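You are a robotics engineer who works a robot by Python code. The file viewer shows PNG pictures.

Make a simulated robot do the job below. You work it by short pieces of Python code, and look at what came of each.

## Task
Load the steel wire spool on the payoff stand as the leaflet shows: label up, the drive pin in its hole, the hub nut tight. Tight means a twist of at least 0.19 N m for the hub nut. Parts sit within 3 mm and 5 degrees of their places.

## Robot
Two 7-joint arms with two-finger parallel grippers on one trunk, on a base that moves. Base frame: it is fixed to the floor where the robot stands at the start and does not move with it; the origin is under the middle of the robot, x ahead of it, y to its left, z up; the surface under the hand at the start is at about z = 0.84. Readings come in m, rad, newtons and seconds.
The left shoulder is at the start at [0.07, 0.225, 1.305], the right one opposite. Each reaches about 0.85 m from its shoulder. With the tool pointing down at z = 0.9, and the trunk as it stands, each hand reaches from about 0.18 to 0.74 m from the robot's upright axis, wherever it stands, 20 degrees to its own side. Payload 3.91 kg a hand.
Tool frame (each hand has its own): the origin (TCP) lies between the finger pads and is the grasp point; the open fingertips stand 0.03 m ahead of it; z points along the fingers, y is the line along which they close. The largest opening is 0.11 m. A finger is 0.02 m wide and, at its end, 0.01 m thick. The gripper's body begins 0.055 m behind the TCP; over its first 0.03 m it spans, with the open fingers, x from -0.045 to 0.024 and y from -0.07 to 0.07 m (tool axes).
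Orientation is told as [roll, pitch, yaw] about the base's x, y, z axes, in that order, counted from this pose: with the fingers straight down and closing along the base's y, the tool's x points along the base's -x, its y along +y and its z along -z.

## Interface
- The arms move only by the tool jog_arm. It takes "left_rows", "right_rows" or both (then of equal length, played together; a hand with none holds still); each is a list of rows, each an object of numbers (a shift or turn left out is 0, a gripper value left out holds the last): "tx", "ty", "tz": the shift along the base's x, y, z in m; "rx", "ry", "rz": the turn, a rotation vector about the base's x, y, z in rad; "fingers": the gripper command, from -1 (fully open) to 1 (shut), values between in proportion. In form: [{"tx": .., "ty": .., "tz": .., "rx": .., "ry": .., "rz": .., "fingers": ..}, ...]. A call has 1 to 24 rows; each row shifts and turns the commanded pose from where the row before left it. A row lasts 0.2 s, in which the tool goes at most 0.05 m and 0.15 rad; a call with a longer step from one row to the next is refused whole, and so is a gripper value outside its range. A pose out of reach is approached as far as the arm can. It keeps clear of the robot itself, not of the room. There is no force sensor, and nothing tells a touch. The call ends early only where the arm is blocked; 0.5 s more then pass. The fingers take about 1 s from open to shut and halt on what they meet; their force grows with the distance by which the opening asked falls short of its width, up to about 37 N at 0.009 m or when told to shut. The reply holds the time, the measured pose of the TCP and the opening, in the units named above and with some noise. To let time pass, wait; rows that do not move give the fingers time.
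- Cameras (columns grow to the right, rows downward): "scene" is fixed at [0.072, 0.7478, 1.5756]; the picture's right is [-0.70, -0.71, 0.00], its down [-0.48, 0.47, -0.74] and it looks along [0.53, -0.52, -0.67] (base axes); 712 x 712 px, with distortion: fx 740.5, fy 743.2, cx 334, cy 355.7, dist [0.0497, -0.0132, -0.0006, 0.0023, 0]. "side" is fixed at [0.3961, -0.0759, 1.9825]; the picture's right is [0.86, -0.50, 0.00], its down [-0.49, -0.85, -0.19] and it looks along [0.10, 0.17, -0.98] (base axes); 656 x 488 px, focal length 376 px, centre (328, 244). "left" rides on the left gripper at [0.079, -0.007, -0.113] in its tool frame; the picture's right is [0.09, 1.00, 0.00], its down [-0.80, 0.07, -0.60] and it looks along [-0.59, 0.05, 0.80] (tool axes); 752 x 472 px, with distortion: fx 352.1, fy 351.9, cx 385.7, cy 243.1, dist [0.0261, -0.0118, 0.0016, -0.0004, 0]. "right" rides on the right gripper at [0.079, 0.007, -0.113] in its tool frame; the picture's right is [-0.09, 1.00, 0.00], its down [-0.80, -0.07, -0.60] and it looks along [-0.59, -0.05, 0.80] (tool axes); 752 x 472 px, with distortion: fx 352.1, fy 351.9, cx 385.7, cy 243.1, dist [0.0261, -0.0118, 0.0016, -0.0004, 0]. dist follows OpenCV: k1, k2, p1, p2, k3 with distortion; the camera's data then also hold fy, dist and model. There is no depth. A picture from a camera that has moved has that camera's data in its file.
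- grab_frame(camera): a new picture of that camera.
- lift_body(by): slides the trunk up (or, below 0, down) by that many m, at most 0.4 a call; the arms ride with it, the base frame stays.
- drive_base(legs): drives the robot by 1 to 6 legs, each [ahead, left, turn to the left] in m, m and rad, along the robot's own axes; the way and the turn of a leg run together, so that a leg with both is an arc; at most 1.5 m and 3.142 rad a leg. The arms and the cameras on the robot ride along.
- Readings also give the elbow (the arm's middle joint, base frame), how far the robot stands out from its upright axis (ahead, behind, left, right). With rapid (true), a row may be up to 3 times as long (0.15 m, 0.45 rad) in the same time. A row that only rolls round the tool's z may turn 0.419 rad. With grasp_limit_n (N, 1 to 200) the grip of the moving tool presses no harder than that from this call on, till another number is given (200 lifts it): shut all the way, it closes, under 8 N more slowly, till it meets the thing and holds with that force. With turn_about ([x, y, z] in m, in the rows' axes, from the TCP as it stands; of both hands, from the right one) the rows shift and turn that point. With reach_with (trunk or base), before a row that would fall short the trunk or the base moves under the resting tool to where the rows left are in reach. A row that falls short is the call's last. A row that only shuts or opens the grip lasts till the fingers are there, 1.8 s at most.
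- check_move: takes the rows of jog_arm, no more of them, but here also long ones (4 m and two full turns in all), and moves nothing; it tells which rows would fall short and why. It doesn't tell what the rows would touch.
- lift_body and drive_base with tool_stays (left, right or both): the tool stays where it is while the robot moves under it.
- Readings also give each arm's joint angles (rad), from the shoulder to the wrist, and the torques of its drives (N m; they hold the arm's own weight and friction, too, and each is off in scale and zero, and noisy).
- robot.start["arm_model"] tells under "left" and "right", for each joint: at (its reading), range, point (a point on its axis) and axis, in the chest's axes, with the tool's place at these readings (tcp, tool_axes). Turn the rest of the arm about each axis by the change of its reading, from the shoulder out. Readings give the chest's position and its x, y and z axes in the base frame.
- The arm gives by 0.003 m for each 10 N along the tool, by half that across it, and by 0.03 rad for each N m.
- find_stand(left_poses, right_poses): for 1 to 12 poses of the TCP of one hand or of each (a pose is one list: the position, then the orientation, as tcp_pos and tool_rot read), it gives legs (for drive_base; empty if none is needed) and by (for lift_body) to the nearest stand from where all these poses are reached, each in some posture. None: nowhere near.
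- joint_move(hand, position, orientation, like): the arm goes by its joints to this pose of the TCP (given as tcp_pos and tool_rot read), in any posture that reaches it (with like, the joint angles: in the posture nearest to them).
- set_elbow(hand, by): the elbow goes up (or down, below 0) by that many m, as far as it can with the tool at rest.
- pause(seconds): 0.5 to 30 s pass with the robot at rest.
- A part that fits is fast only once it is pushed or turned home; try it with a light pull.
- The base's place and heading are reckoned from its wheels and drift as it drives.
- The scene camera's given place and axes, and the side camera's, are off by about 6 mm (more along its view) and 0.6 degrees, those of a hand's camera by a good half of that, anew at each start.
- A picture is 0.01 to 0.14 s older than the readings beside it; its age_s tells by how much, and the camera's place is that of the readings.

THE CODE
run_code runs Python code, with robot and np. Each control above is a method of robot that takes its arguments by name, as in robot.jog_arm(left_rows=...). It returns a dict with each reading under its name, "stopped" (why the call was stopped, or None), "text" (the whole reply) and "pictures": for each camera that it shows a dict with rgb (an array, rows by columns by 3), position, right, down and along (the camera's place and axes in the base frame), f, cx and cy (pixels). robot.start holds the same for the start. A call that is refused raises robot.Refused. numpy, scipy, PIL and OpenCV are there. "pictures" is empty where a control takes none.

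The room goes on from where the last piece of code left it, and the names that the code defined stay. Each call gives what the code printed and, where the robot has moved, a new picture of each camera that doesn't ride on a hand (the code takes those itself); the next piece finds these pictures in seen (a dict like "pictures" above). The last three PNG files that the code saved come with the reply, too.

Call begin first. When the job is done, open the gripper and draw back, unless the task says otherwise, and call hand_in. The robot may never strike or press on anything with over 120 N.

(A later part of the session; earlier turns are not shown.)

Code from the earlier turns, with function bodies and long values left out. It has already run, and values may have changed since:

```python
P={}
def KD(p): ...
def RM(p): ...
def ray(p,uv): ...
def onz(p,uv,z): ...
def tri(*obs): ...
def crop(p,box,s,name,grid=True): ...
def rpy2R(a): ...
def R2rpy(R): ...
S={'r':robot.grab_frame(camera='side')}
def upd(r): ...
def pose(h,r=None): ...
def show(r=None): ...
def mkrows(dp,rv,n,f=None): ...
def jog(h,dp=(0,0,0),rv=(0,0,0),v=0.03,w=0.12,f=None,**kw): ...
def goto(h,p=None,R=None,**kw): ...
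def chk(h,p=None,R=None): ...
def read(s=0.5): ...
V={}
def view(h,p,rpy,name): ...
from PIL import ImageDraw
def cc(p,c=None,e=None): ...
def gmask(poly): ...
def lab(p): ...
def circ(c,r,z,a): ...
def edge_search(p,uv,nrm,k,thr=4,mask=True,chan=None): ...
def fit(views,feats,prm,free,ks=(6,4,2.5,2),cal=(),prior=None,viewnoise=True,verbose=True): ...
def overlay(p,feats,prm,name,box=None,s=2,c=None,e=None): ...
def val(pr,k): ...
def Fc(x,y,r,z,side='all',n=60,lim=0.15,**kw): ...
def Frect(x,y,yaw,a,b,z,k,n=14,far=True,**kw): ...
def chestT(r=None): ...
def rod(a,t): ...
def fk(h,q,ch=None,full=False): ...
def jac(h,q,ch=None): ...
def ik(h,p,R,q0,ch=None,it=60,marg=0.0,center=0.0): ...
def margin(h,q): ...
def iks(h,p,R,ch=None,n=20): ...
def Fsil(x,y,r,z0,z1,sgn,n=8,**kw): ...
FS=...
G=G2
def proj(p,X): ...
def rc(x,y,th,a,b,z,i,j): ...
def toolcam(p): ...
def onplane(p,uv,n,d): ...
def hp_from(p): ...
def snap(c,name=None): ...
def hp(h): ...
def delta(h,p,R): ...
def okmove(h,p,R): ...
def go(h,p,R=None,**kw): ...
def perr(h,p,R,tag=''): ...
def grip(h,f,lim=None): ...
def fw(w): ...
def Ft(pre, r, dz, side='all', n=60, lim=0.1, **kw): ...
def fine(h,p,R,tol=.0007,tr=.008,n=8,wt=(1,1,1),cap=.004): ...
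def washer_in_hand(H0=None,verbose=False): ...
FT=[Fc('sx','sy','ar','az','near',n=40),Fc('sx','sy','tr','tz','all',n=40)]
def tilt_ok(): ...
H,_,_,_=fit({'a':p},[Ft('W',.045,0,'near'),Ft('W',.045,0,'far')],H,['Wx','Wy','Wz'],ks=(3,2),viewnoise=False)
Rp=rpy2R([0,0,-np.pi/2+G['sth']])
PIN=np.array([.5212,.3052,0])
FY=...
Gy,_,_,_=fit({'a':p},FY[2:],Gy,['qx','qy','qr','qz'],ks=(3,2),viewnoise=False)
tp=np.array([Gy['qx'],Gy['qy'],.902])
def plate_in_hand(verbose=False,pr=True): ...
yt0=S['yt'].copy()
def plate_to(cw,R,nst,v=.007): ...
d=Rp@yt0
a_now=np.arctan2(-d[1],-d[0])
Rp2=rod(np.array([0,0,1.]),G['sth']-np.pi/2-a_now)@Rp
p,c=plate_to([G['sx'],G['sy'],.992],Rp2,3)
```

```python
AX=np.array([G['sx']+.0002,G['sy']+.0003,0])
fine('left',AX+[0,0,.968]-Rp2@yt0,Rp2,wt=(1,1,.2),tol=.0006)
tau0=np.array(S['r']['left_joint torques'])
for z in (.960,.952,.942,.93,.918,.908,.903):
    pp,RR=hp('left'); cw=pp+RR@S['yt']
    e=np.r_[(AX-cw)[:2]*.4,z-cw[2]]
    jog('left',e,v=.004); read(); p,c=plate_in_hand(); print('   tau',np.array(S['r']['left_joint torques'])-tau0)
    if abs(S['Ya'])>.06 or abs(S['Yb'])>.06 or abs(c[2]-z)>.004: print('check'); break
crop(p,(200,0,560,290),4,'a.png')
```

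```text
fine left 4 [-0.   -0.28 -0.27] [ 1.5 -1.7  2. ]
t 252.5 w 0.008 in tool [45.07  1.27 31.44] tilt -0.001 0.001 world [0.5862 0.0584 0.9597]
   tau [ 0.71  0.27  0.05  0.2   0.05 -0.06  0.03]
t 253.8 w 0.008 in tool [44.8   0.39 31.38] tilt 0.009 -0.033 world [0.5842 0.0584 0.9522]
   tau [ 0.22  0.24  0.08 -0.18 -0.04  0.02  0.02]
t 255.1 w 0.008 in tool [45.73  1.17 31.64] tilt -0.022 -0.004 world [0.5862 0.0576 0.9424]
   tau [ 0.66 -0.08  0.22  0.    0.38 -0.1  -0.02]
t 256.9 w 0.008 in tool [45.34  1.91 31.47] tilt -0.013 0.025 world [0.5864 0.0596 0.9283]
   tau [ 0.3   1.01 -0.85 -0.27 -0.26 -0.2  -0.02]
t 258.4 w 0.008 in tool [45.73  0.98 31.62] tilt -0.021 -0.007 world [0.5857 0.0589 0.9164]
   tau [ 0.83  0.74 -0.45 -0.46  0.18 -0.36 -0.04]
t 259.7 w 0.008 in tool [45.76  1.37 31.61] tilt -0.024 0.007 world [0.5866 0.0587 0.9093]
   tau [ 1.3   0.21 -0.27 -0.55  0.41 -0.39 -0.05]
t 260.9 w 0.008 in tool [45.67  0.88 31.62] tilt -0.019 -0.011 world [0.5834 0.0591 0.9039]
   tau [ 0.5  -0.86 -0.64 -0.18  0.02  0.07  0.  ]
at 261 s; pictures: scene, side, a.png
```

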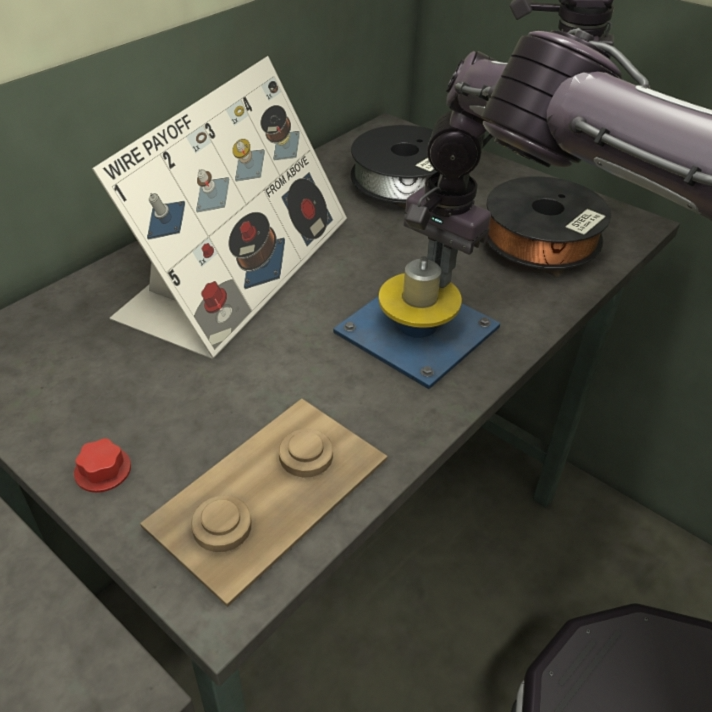

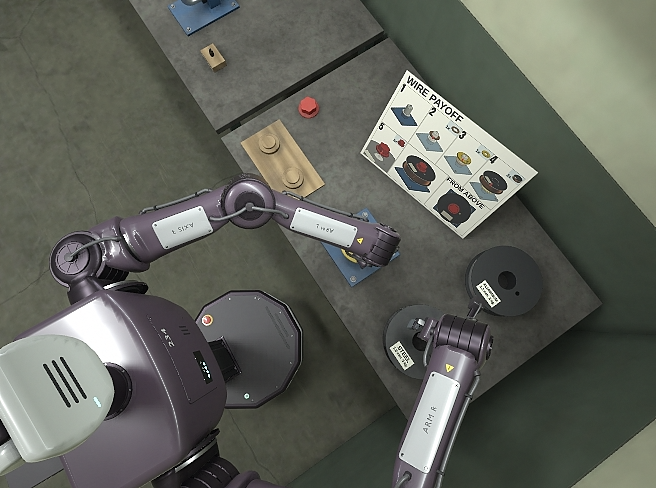

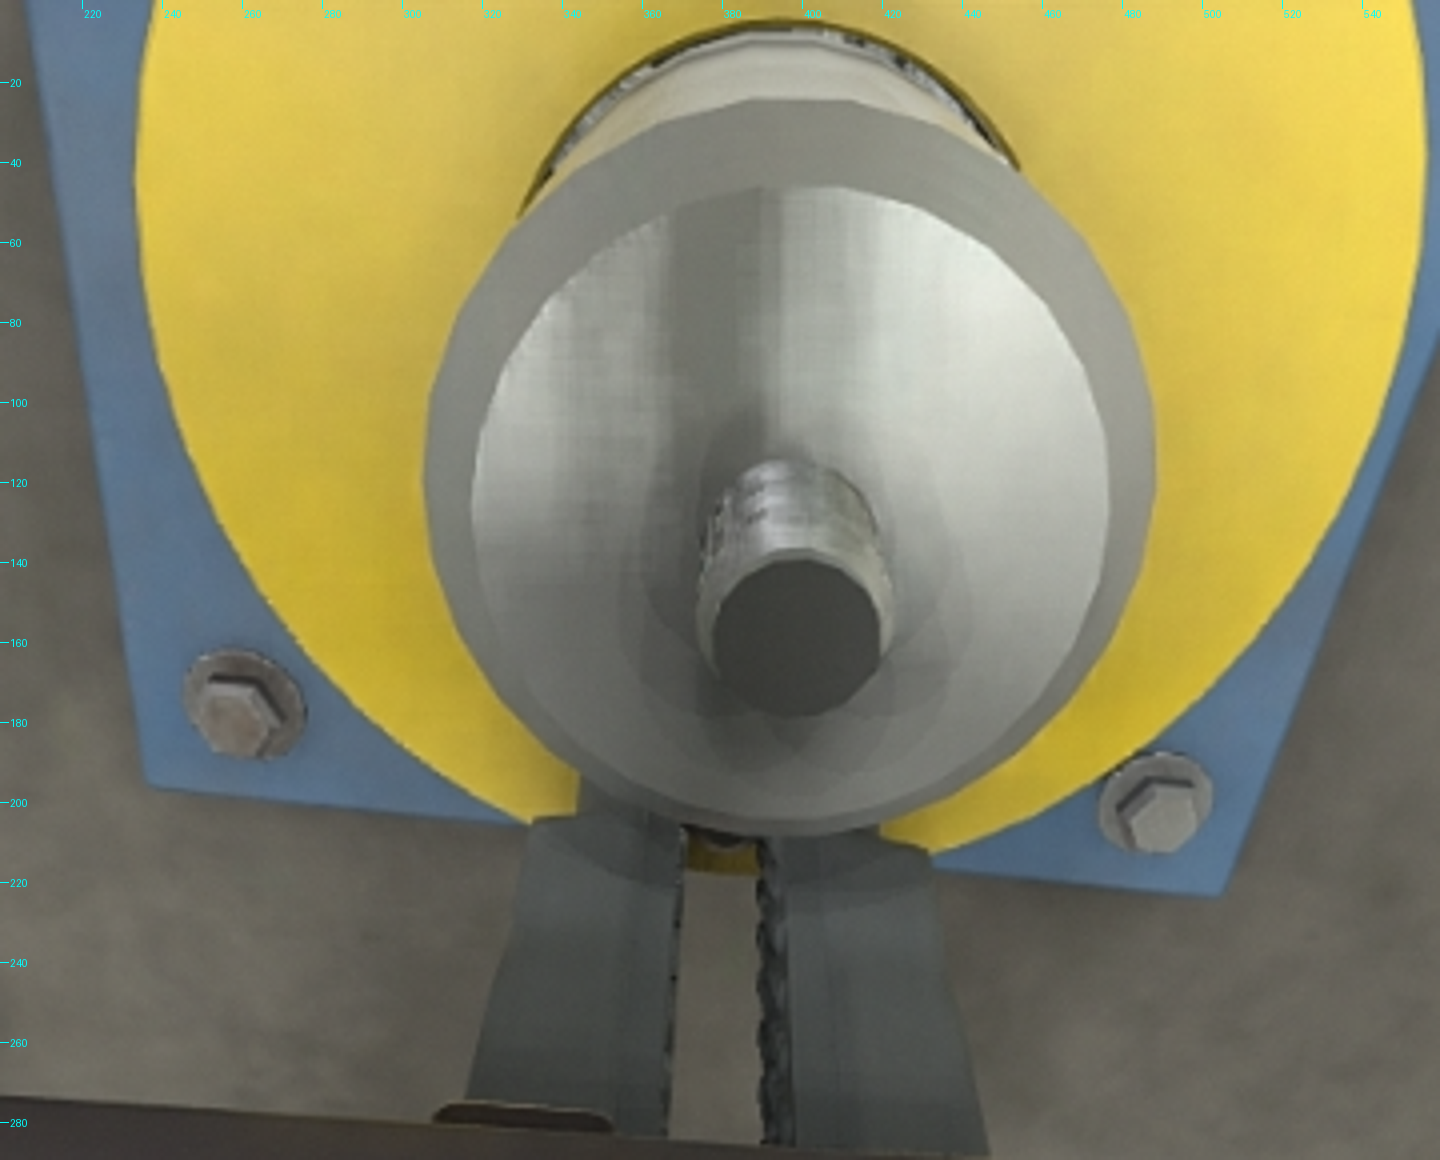

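```python
V['Ly2']=p
for k in range(3):
    jog('left',(0.0003,0,-.002)); read(); pp,RR=hp('left'); print(pp,pp+RR@yt0,np.array(S['r']['left_joint torques'])-tau0)
    if (pp+RR@yt0)[2]<.8995: break
grip('left',fw(.03))
jog('left',(0,0,.10),v=.012); read()
grip('left',-1)
go('left',[.585,.0,1.03],Rp); read(); V['Ly3']=snap('left')
go('left',[.50,.04,1.0],rpy2R([0,-0.5,-0.6])); read(); V['Ly4']=snap('left'); show()
G.update(Yx=G['sx'],Yy=G['sy'],Yz=.899,Ya=0,Yb=0,qx=.588,qy=.013,qz=.912)
crop(V['Ly3'],(250,0,530,200),5,'a.png');crop(V['Ly4'],(250,40,600,290),4,'b.png')
```

```text
[0.5888 0.0133 0.9327] [0.5862 0.0584 0.9013] [ 0.06 -0.67 -0.61 -0.06 -0.01  0.05  0.  ]
[0.5889 0.013  0.9326] [0.5862 0.0582 0.9012] [-1.99 -1.12 -0.79  0.61  0.24  0.18 -0.03]
[0.589  0.013  0.9326] [0.5863 0.0582 0.9012] [-2.64 -0.31 -1.75 -0.36  0.52 -0.35 -0.05]
left width 0.0302 None
left width 0.1101 None
left [0.4971 0.0402 1.0016] [-0.001 -0.509 -0.602] w 0.1101 q [1.592, 0.63, -1.829, 1.939, -0.918, -0.387, 2.169] tau [16.19, -0.52, 8.97, 0.64, 0.88, -0.26, -0.12] elb [0.325, 0.3878, 1.3039]
right [ 0.5843 -0.2414  1.0995] [-0.002 -0.004 -2.598] w 0.1101 q [2.037, 0.517, -2.199, 1.309, -1.304, 0.485, -1.386] tau [17.46, -1.62, 5.64, -2.87, 0.1, 0.05, 0.07] elb [0.3154, -0.3597, 1.4167]
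t 273.8 stopped None base [0.0022, 0.0007, -0.001] chest [0.0064, -0.0002, 1.3054]
at 274 s; pictures: scene, side, a.png, b.png
```

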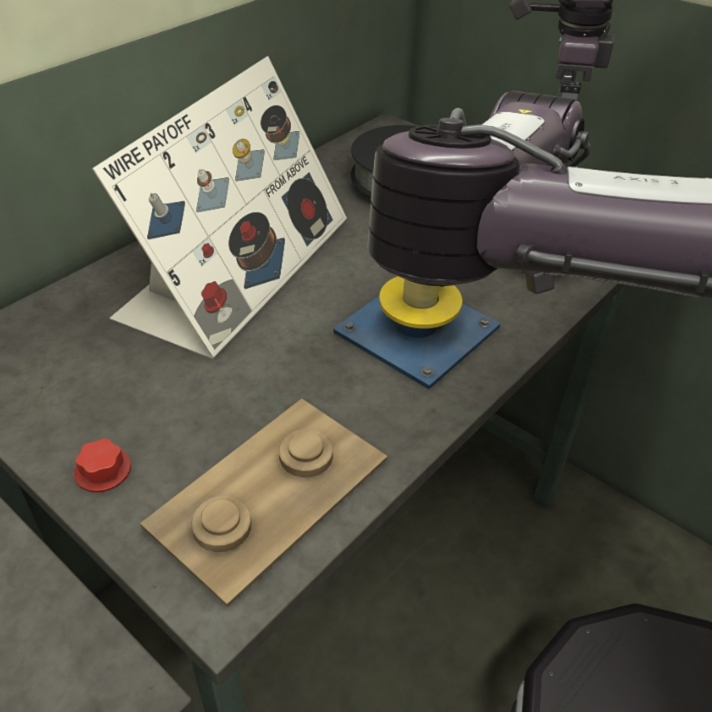

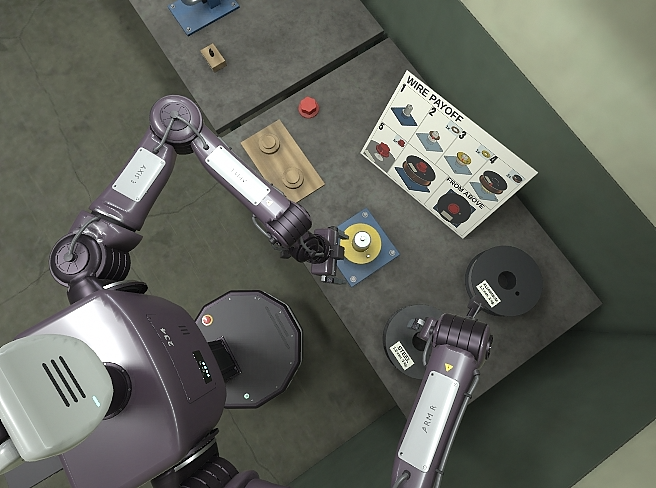

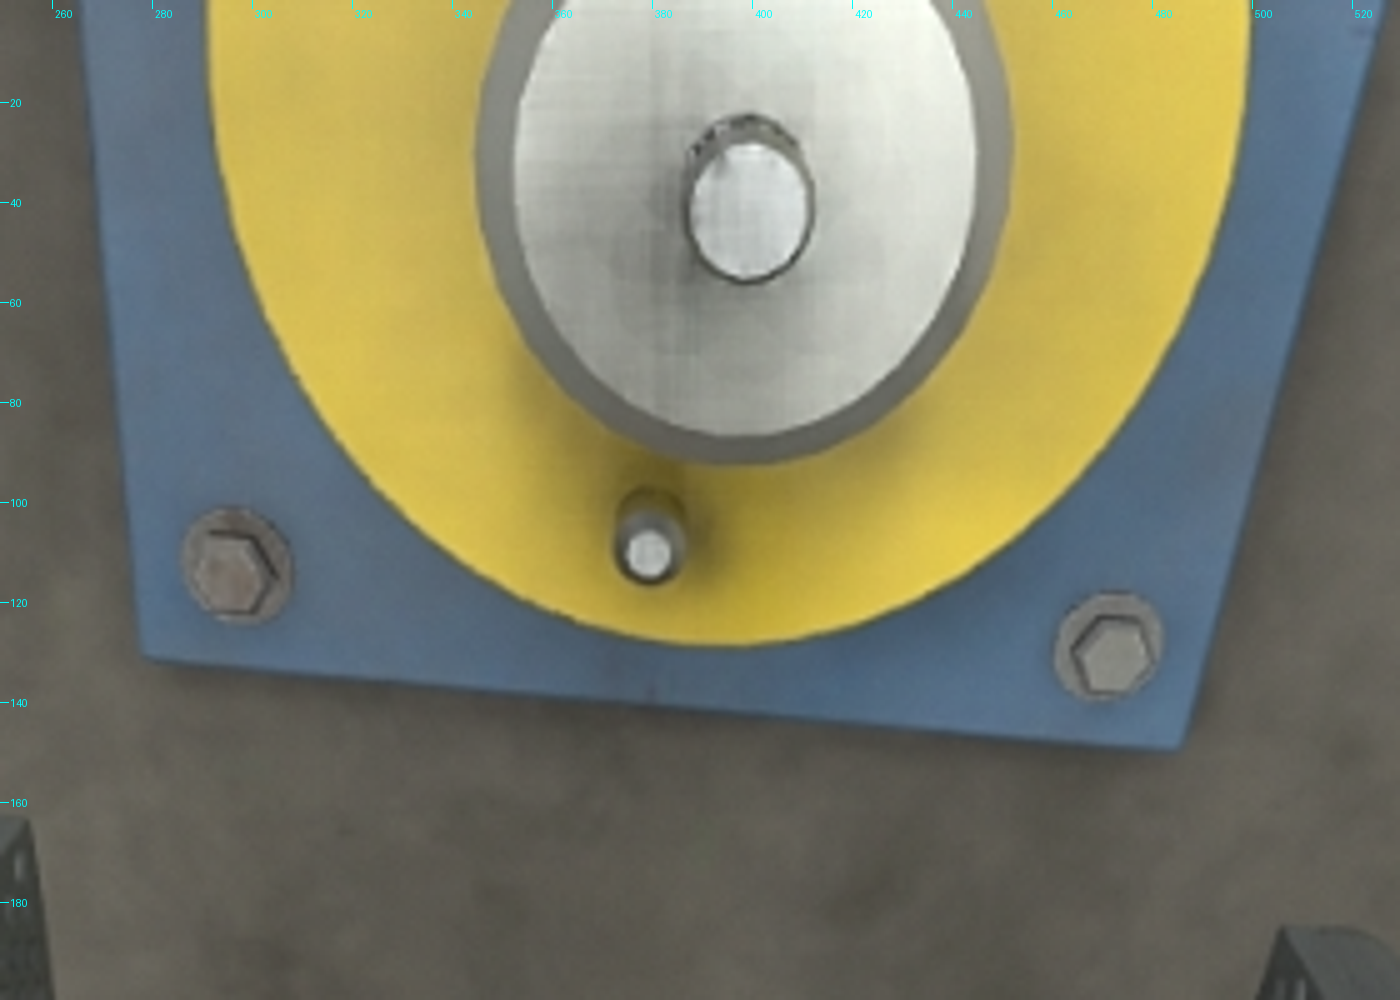

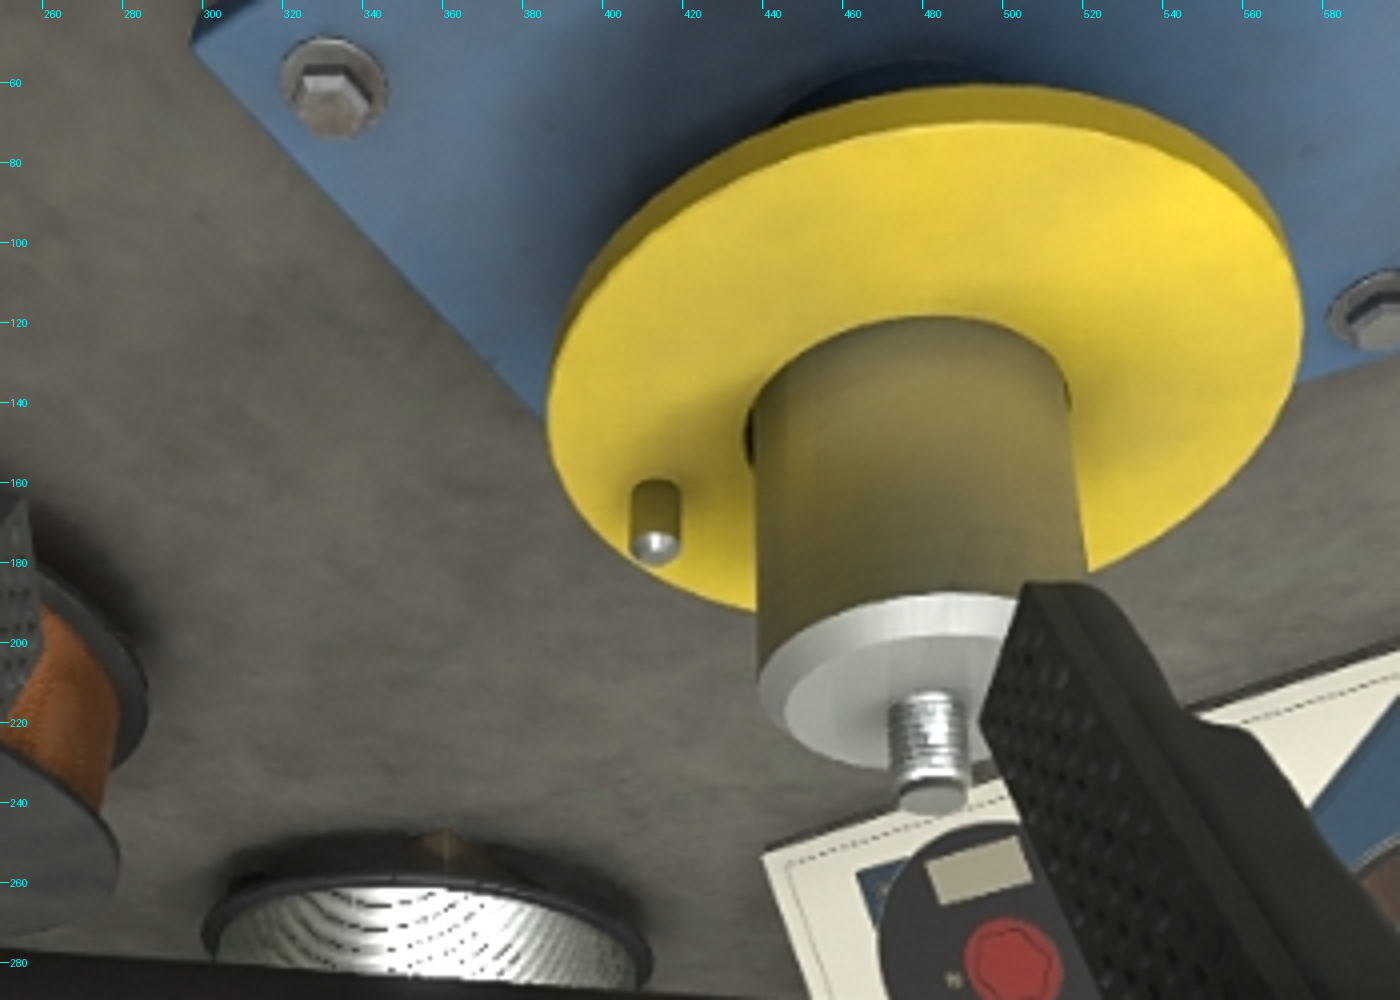

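```python
print('pin top',tri((cc(V['Ly3']),(379,110)),(cc(V['Ly4']),(413,178))))
print('stud top',tri((cc(V['Ly3']),(399,41.5)),(cc(V['Ly4']),(482.5,238)),(cc(V['Ly2']),(398,158.5))))
G.update(Yz=.901,yt=.008,uz=.972,ur=.005)
V['Ly2']['mask']=np.zeros((472,752),bool)
F=[Ft('Y',.06,0,'near',only=['Ly4']),Ft('Y',.06,0,'far',only=['Ly3']),Ft('Y',.06,lambda p:-p['yt'],'near',only=['Ly4']),Fc('sx','sy','ar','az','near',n=40,only=['Ly4','Ly2']),Fc('sx','sy','tr','tz','all',n=40),Fc('sx','sy','ur','uz','all',n=20)]
G3,_,E3,_=fit({n:V[n] for n in('Ly2','Ly3','Ly4')},F+[{**f,'only':['Ly3','Ly4']} for f in FS[:4]],G,['Yx','Yy','Yz','yt','sx','sy','ar','az','tr','tz','ur','uz'],ks=(4,2,1.5))
overlay(V['Ly4'],F,G3,'a.png',(350,40,600,260),5,e=E3['Ly4'])
print(onz(cc(V['Ly3'],None,E3['Ly3']),(379,110),G3['Yz']+.014),onz(cc(V['Ly4'],None,E3['Ly4']),(413,178),G3['Yz']+.014))
```

```text
pin top (array([0.5808, 0.0138, 0.9167]), [array([-0.7,  1.7]), array([ 1.4, -0.5])])
stud top (array([0.5839, 0.0584, 0.9716]), [array([-1.7,  2.5]), array([ 1.3, -0.1]), array([ 1.8, -0.8])])
Yx=0.5842(0.3) Yy=0.0577(0.2) Yz=0.9021(0.3) yt=0.0067(0.3) sx=0.5844(0.2) sy=0.0582(0.2) ar=0.0254(0.7) az=0.9520(0.6) tr=0.0213(0.1) tz=0.9560(0.2) ur=0.0049(0.0) uz=0.9720(0.2)
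med abs px 0.19572807721642957 n 288
[0.5809 0.0133 0.9161] [0.5804 0.0133 0.9161]
at 274 s; pictures: a.png
```

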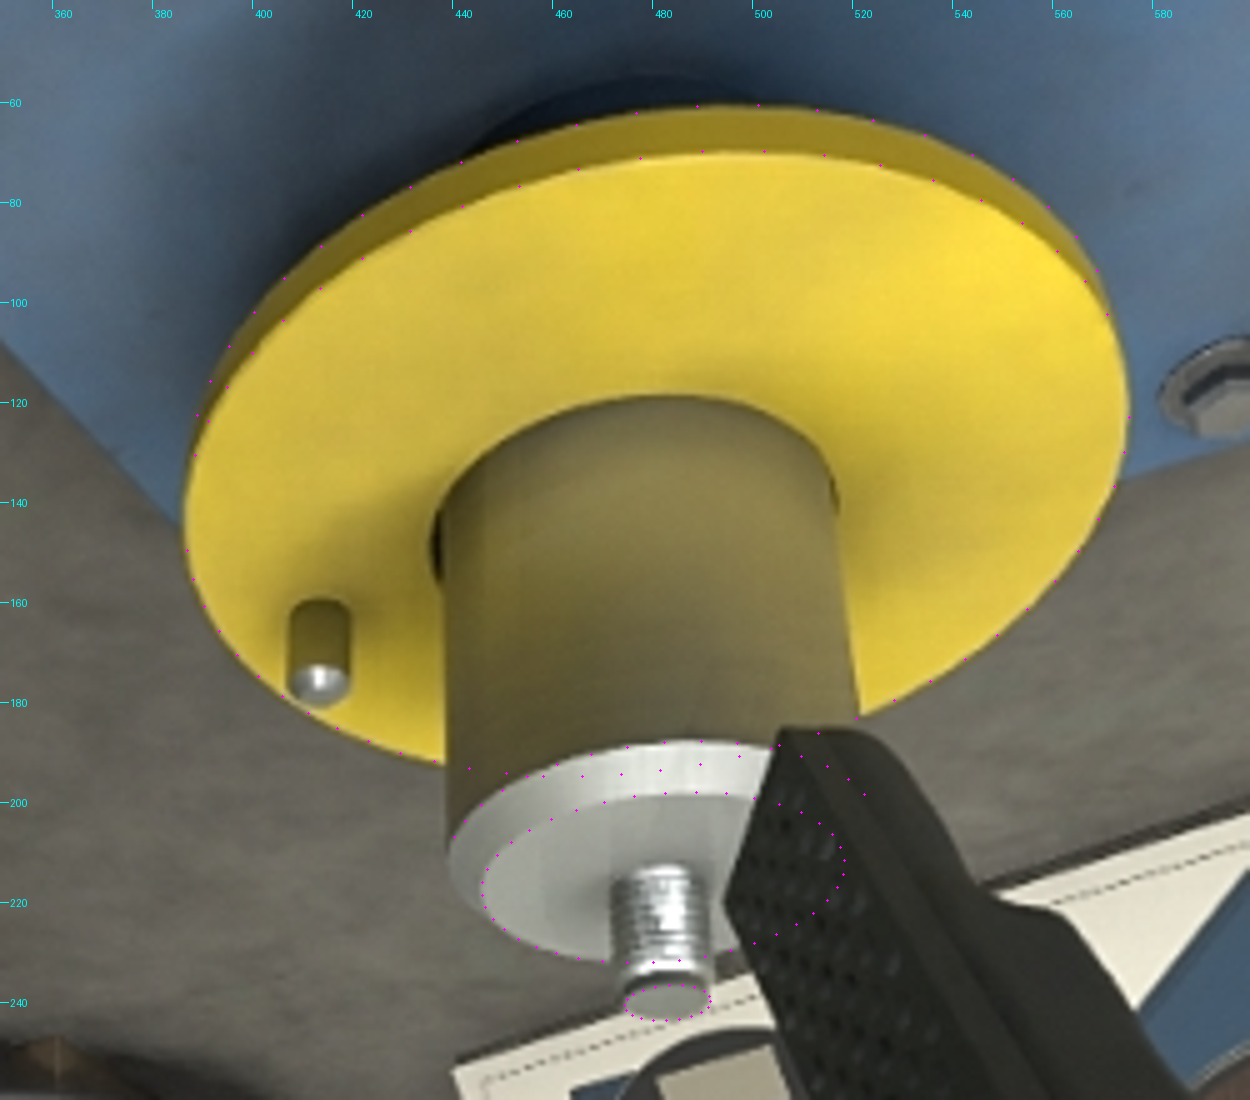

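```python
G.update(sx=.5848,sy=.0581,az=.952,tr=.0213,tz=.956,uz=.972,ur=.0049,Yz=.9015)
AX=np.array([G['sx'],G['sy'],0])
PT=AX+.045*np.array([np.sin(G['sth']),-np.cos(G['sth']),0]); print(PT)
go('left',PT+[0,-.004,1.03],Rp); grip('left',fw(.036))
go('left',PT+[0,-.002,.945],Rp,v=.015); read()
fine('left',PT+[0,-.001,.9365],Rp,wt=(1,.4,.3),tol=.0005)
grip('left',1,7); print(hp('left')[0])
grip('left',fw(.03),200)
jog('left',(0,-.01,.09),v=.012); read(); grip('left',-1)
p=snap('left'); V['Ly5']=p; crop(p,(250,0,530,200),5,'a.png')
print(proj(cc(p),PT+[0,0,.916]))
```

```text
[0.5874 0.0132 0.    ]
left width 0.0358 None
fine left 8 [-0.39 -0.08  0.25] [-1.7 -1.9  5.1]
left width 0.009 None
[0.5859 0.0122 0.9363]
left width 0.0299 None
left width 0.1098 None
[385.0538 117.9801]
at 298 s; pictures: scene, side, a.png
```

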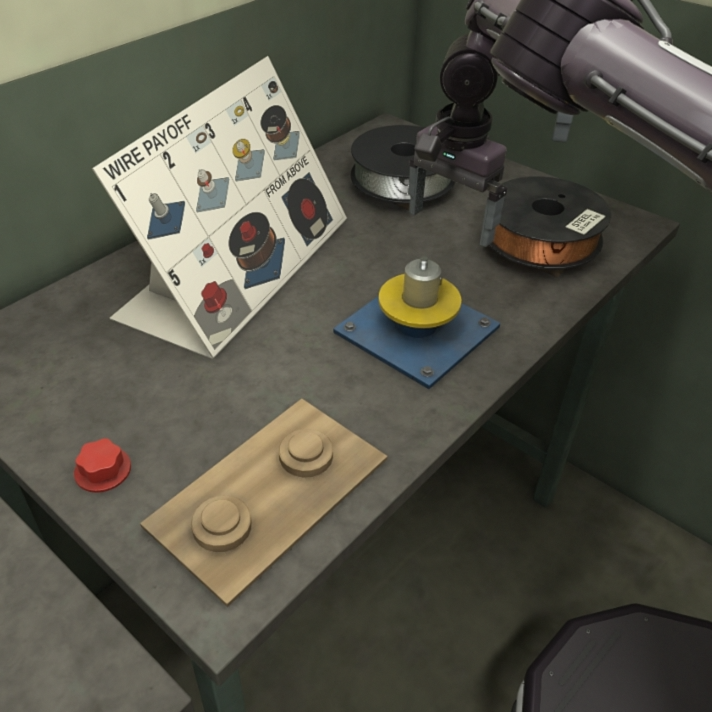

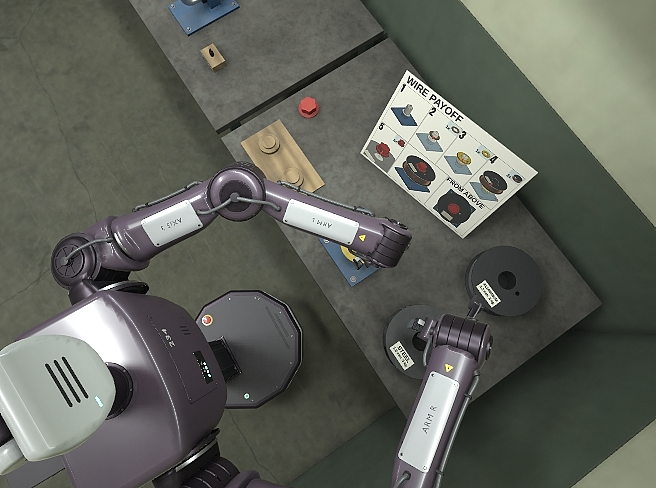

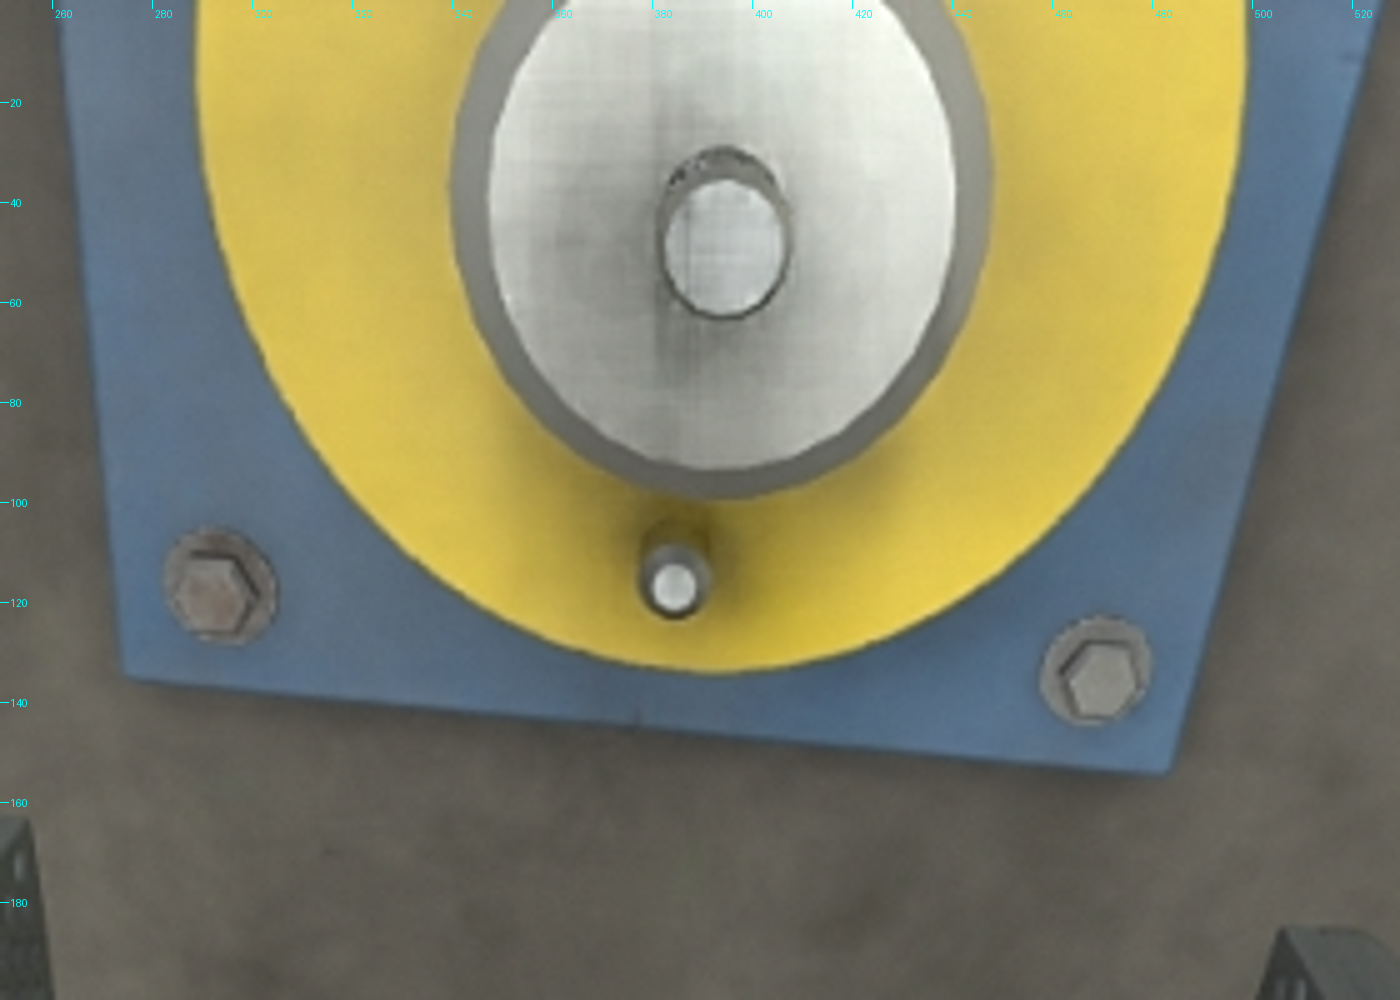

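```python
PINW=onz(cc(V['Ly5']),(384.5,116.7),.916); print(PINW,onz(cc(V['Ly5']),(394.5,49),.972))
go('left',[.50,.02,1.04],rpy2R([0,-0.5,-1.2]))
print(okmove('left',[.46,-.04,.94],rpy2R([0,-1.0,-1.1])))
go('left',[.46,-.04,1.04],rpy2R([0,-0.8,-1.15]))
go('left',[.46,-.05,.95],rpy2R([0,-0.8,-1.15]),v=.02); read(); show()
V['Ls1']=snap('left'); crop(V['Ls1'],(0,0,752,330),2,'a.png')
V['Rw']=snap('right'); crop(V['Rw'],(0,0,752,400),2,'b.png')
```

```text
[0.5869 0.0139 0.916 ] [0.5847 0.0588 0.972 ]
True
left [ 0.4575 -0.0504  0.9505] [-0.001 -0.797 -1.146] w 0.1098 q [1.309, 0.635, -1.852, 1.883, -0.374, -0.279, 1.372] tau [15.44, 0.43, 8.68, 2.86, 1.54, 0.17, -0.05] elb [0.3152, 0.386, 1.2329]
right [ 0.5838 -0.2408  1.0997] [-0.002 -0.004 -2.598] w 0.1101 q [2.037, 0.517, -2.199, 1.309, -1.304, 0.485, -1.386] tau [18.11, -1.83, 5.35, -3.07, 0.09, 0.02, 0.04] elb [0.3118, -0.3592, 1.4171]
t 302.9 stopped None base [0.0022, 0.0007, -0.001] chest [0.0062, -0.0011, 1.3052]
at 303 s; pictures: scene, side, a.png, b.png
```

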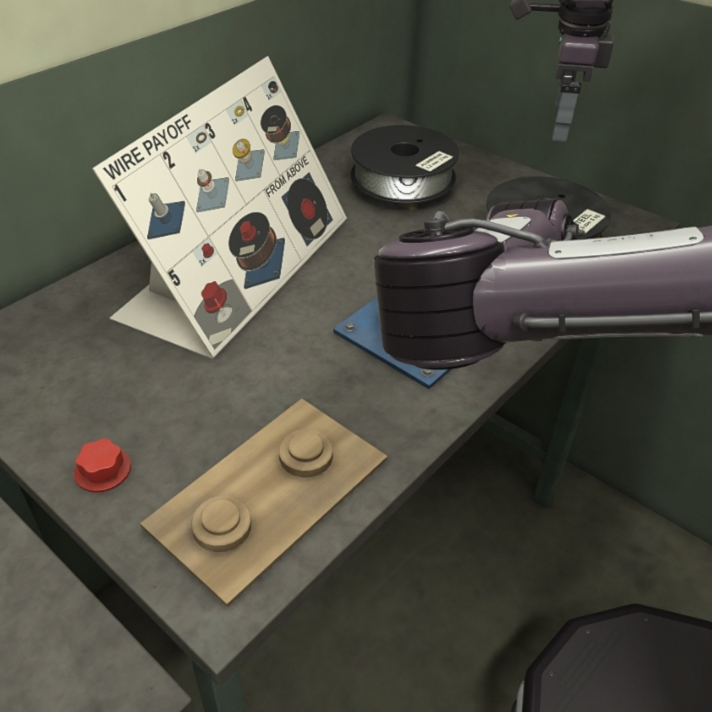

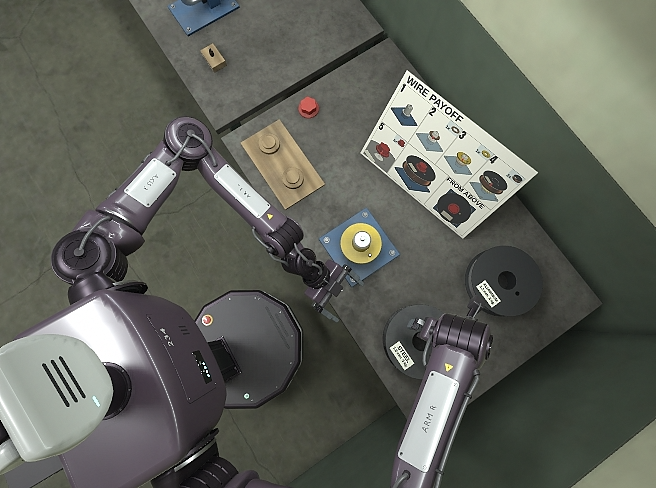

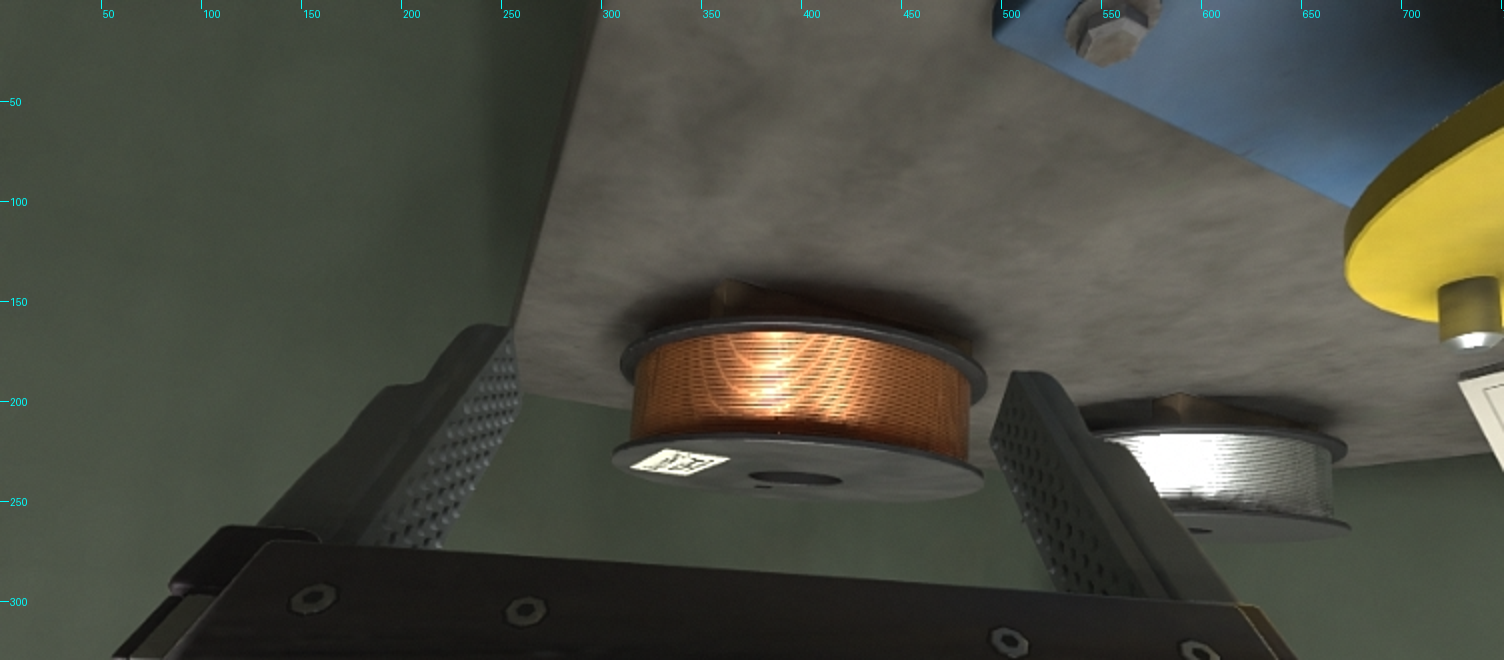

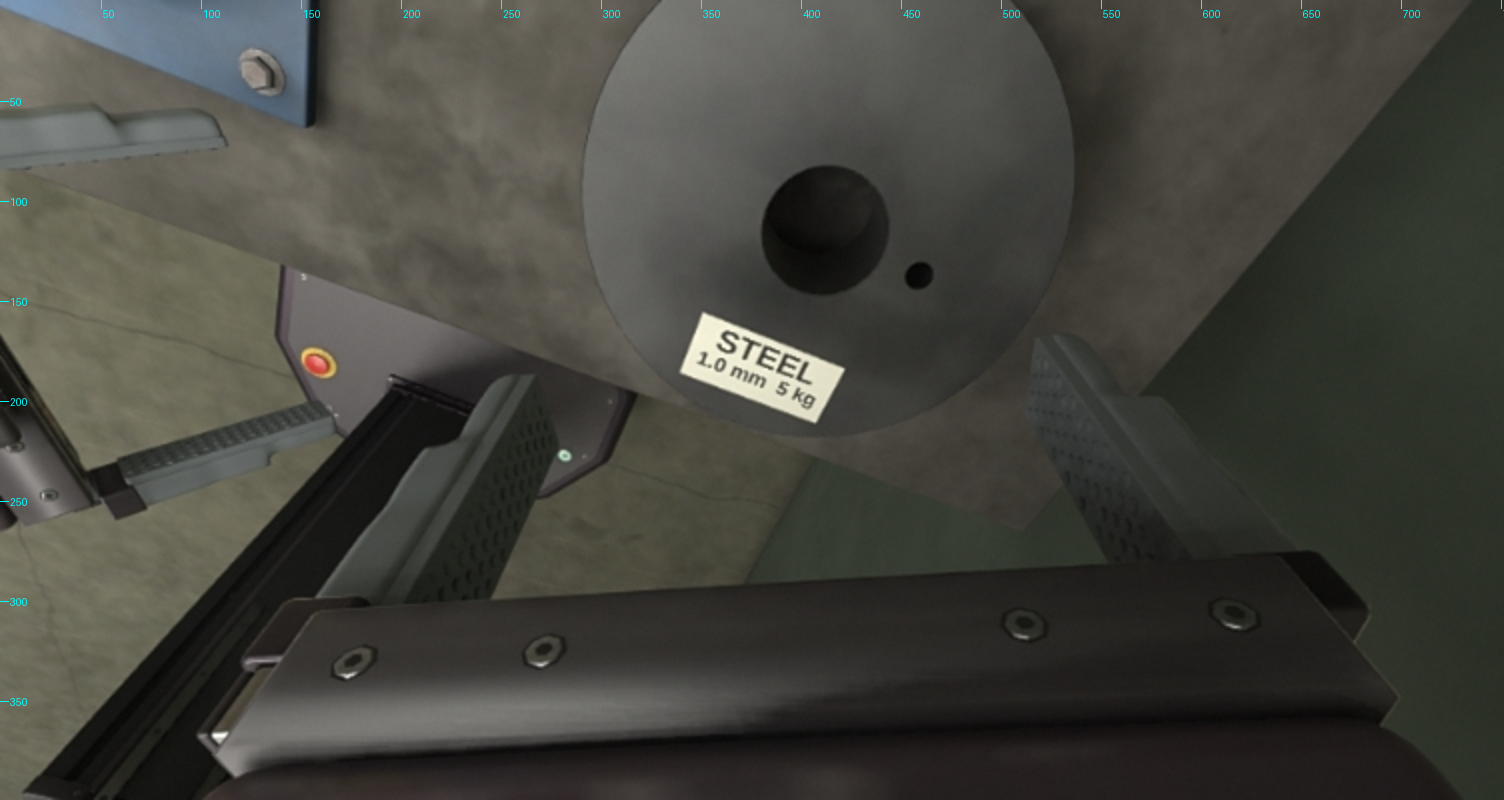

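```python
p=V['Ls1']; q=cc(p)
print('block',onz(q,[(362,139),(400,146),(440,155),(485,170)],.84))
print('wall',onz(cc(V['Rw']),[(407,228),(372,290)],0))
G.update(pb=.8617,pw=.092)
F=[Fc('px','py','pr','pz','all',n=90,thr=3),Fc('px','py','pr','pb','near',n=90,thr=3),Fc('px','py','pr',lambda p:p['pb']+.003,'near',n=90,thr=3),Fc('px','py','pr',lambda p:p['pz']-.003,'near',n=90,thr=3),Fc('px','py','pw',lambda p:p['pb']+.003,'near',n=90,thr=3)]
overlay(p,F,G,'a.png',(295,125,505,260),7)
# left gripper housing in the fixed cameras
pp,RR=hp('left')
def box_pts(x0,x1,y0,y1,z0,z1): return np.array([[x,y,z] for x in(x0,x1) for y in(y0,y1) for z in(z0,z1)])
im=crop(V['Rw'],(0,150,200,300),6,'b.png'); d=ImageDraw.Draw(im)
for B,col in((box_pts(-.024,.024,-.055,.055,-.085,-.055),(255,0,255)),(box_pts(-.01,.01,-.065,-.055,.0,.03),(0,255,0))):
    for u,v in proj(cc(V['Rw']),B@RR.T+pp):
        X=(u+.5)*6;Y=(v+.5-150)*6; d.ellipse([X-3,Y-3,X+3,Y+3],fill=col)
im.save('b.png')
p0=P['left']; pp,RR=hp_from(p0)
im=crop(P['scene'],(320,90,550,360),5,'c.png'); d=ImageDraw.Draw(im)
for B,col in((box_pts(-.024,.024,-.055,.055,-.085,-.055),(255,0,255)),(box_pts(-.045,.024,-.055,.055,-.11,-.085),(255,255,0)),(box_pts(-.01,.01,.055,.065,.0,.03),(0,255,0))):
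    for u,v in proj(cc(P['scene']),B@RR.T+pp):
        X=(u+.5-320)*5;Y=(v+.5-90)*5; d.ellipse([X-3,Y-3,X+3,Y+3],fill=col)
im.save('c.png')
```

```text
block [[ 0.511  -0.2108  0.84  ]
 [ 0.5466 -0.2032  0.84  ]
 [ 0.5889 -0.1979  0.84  ]
 [ 0.6511 -0.2021  0.84  ]]
wall [[-0.0456 -0.644   0.    ]
 [-0.434  -0.6653  0.    ]]
at 303 s; pictures: a.png, b.png, c.png
```

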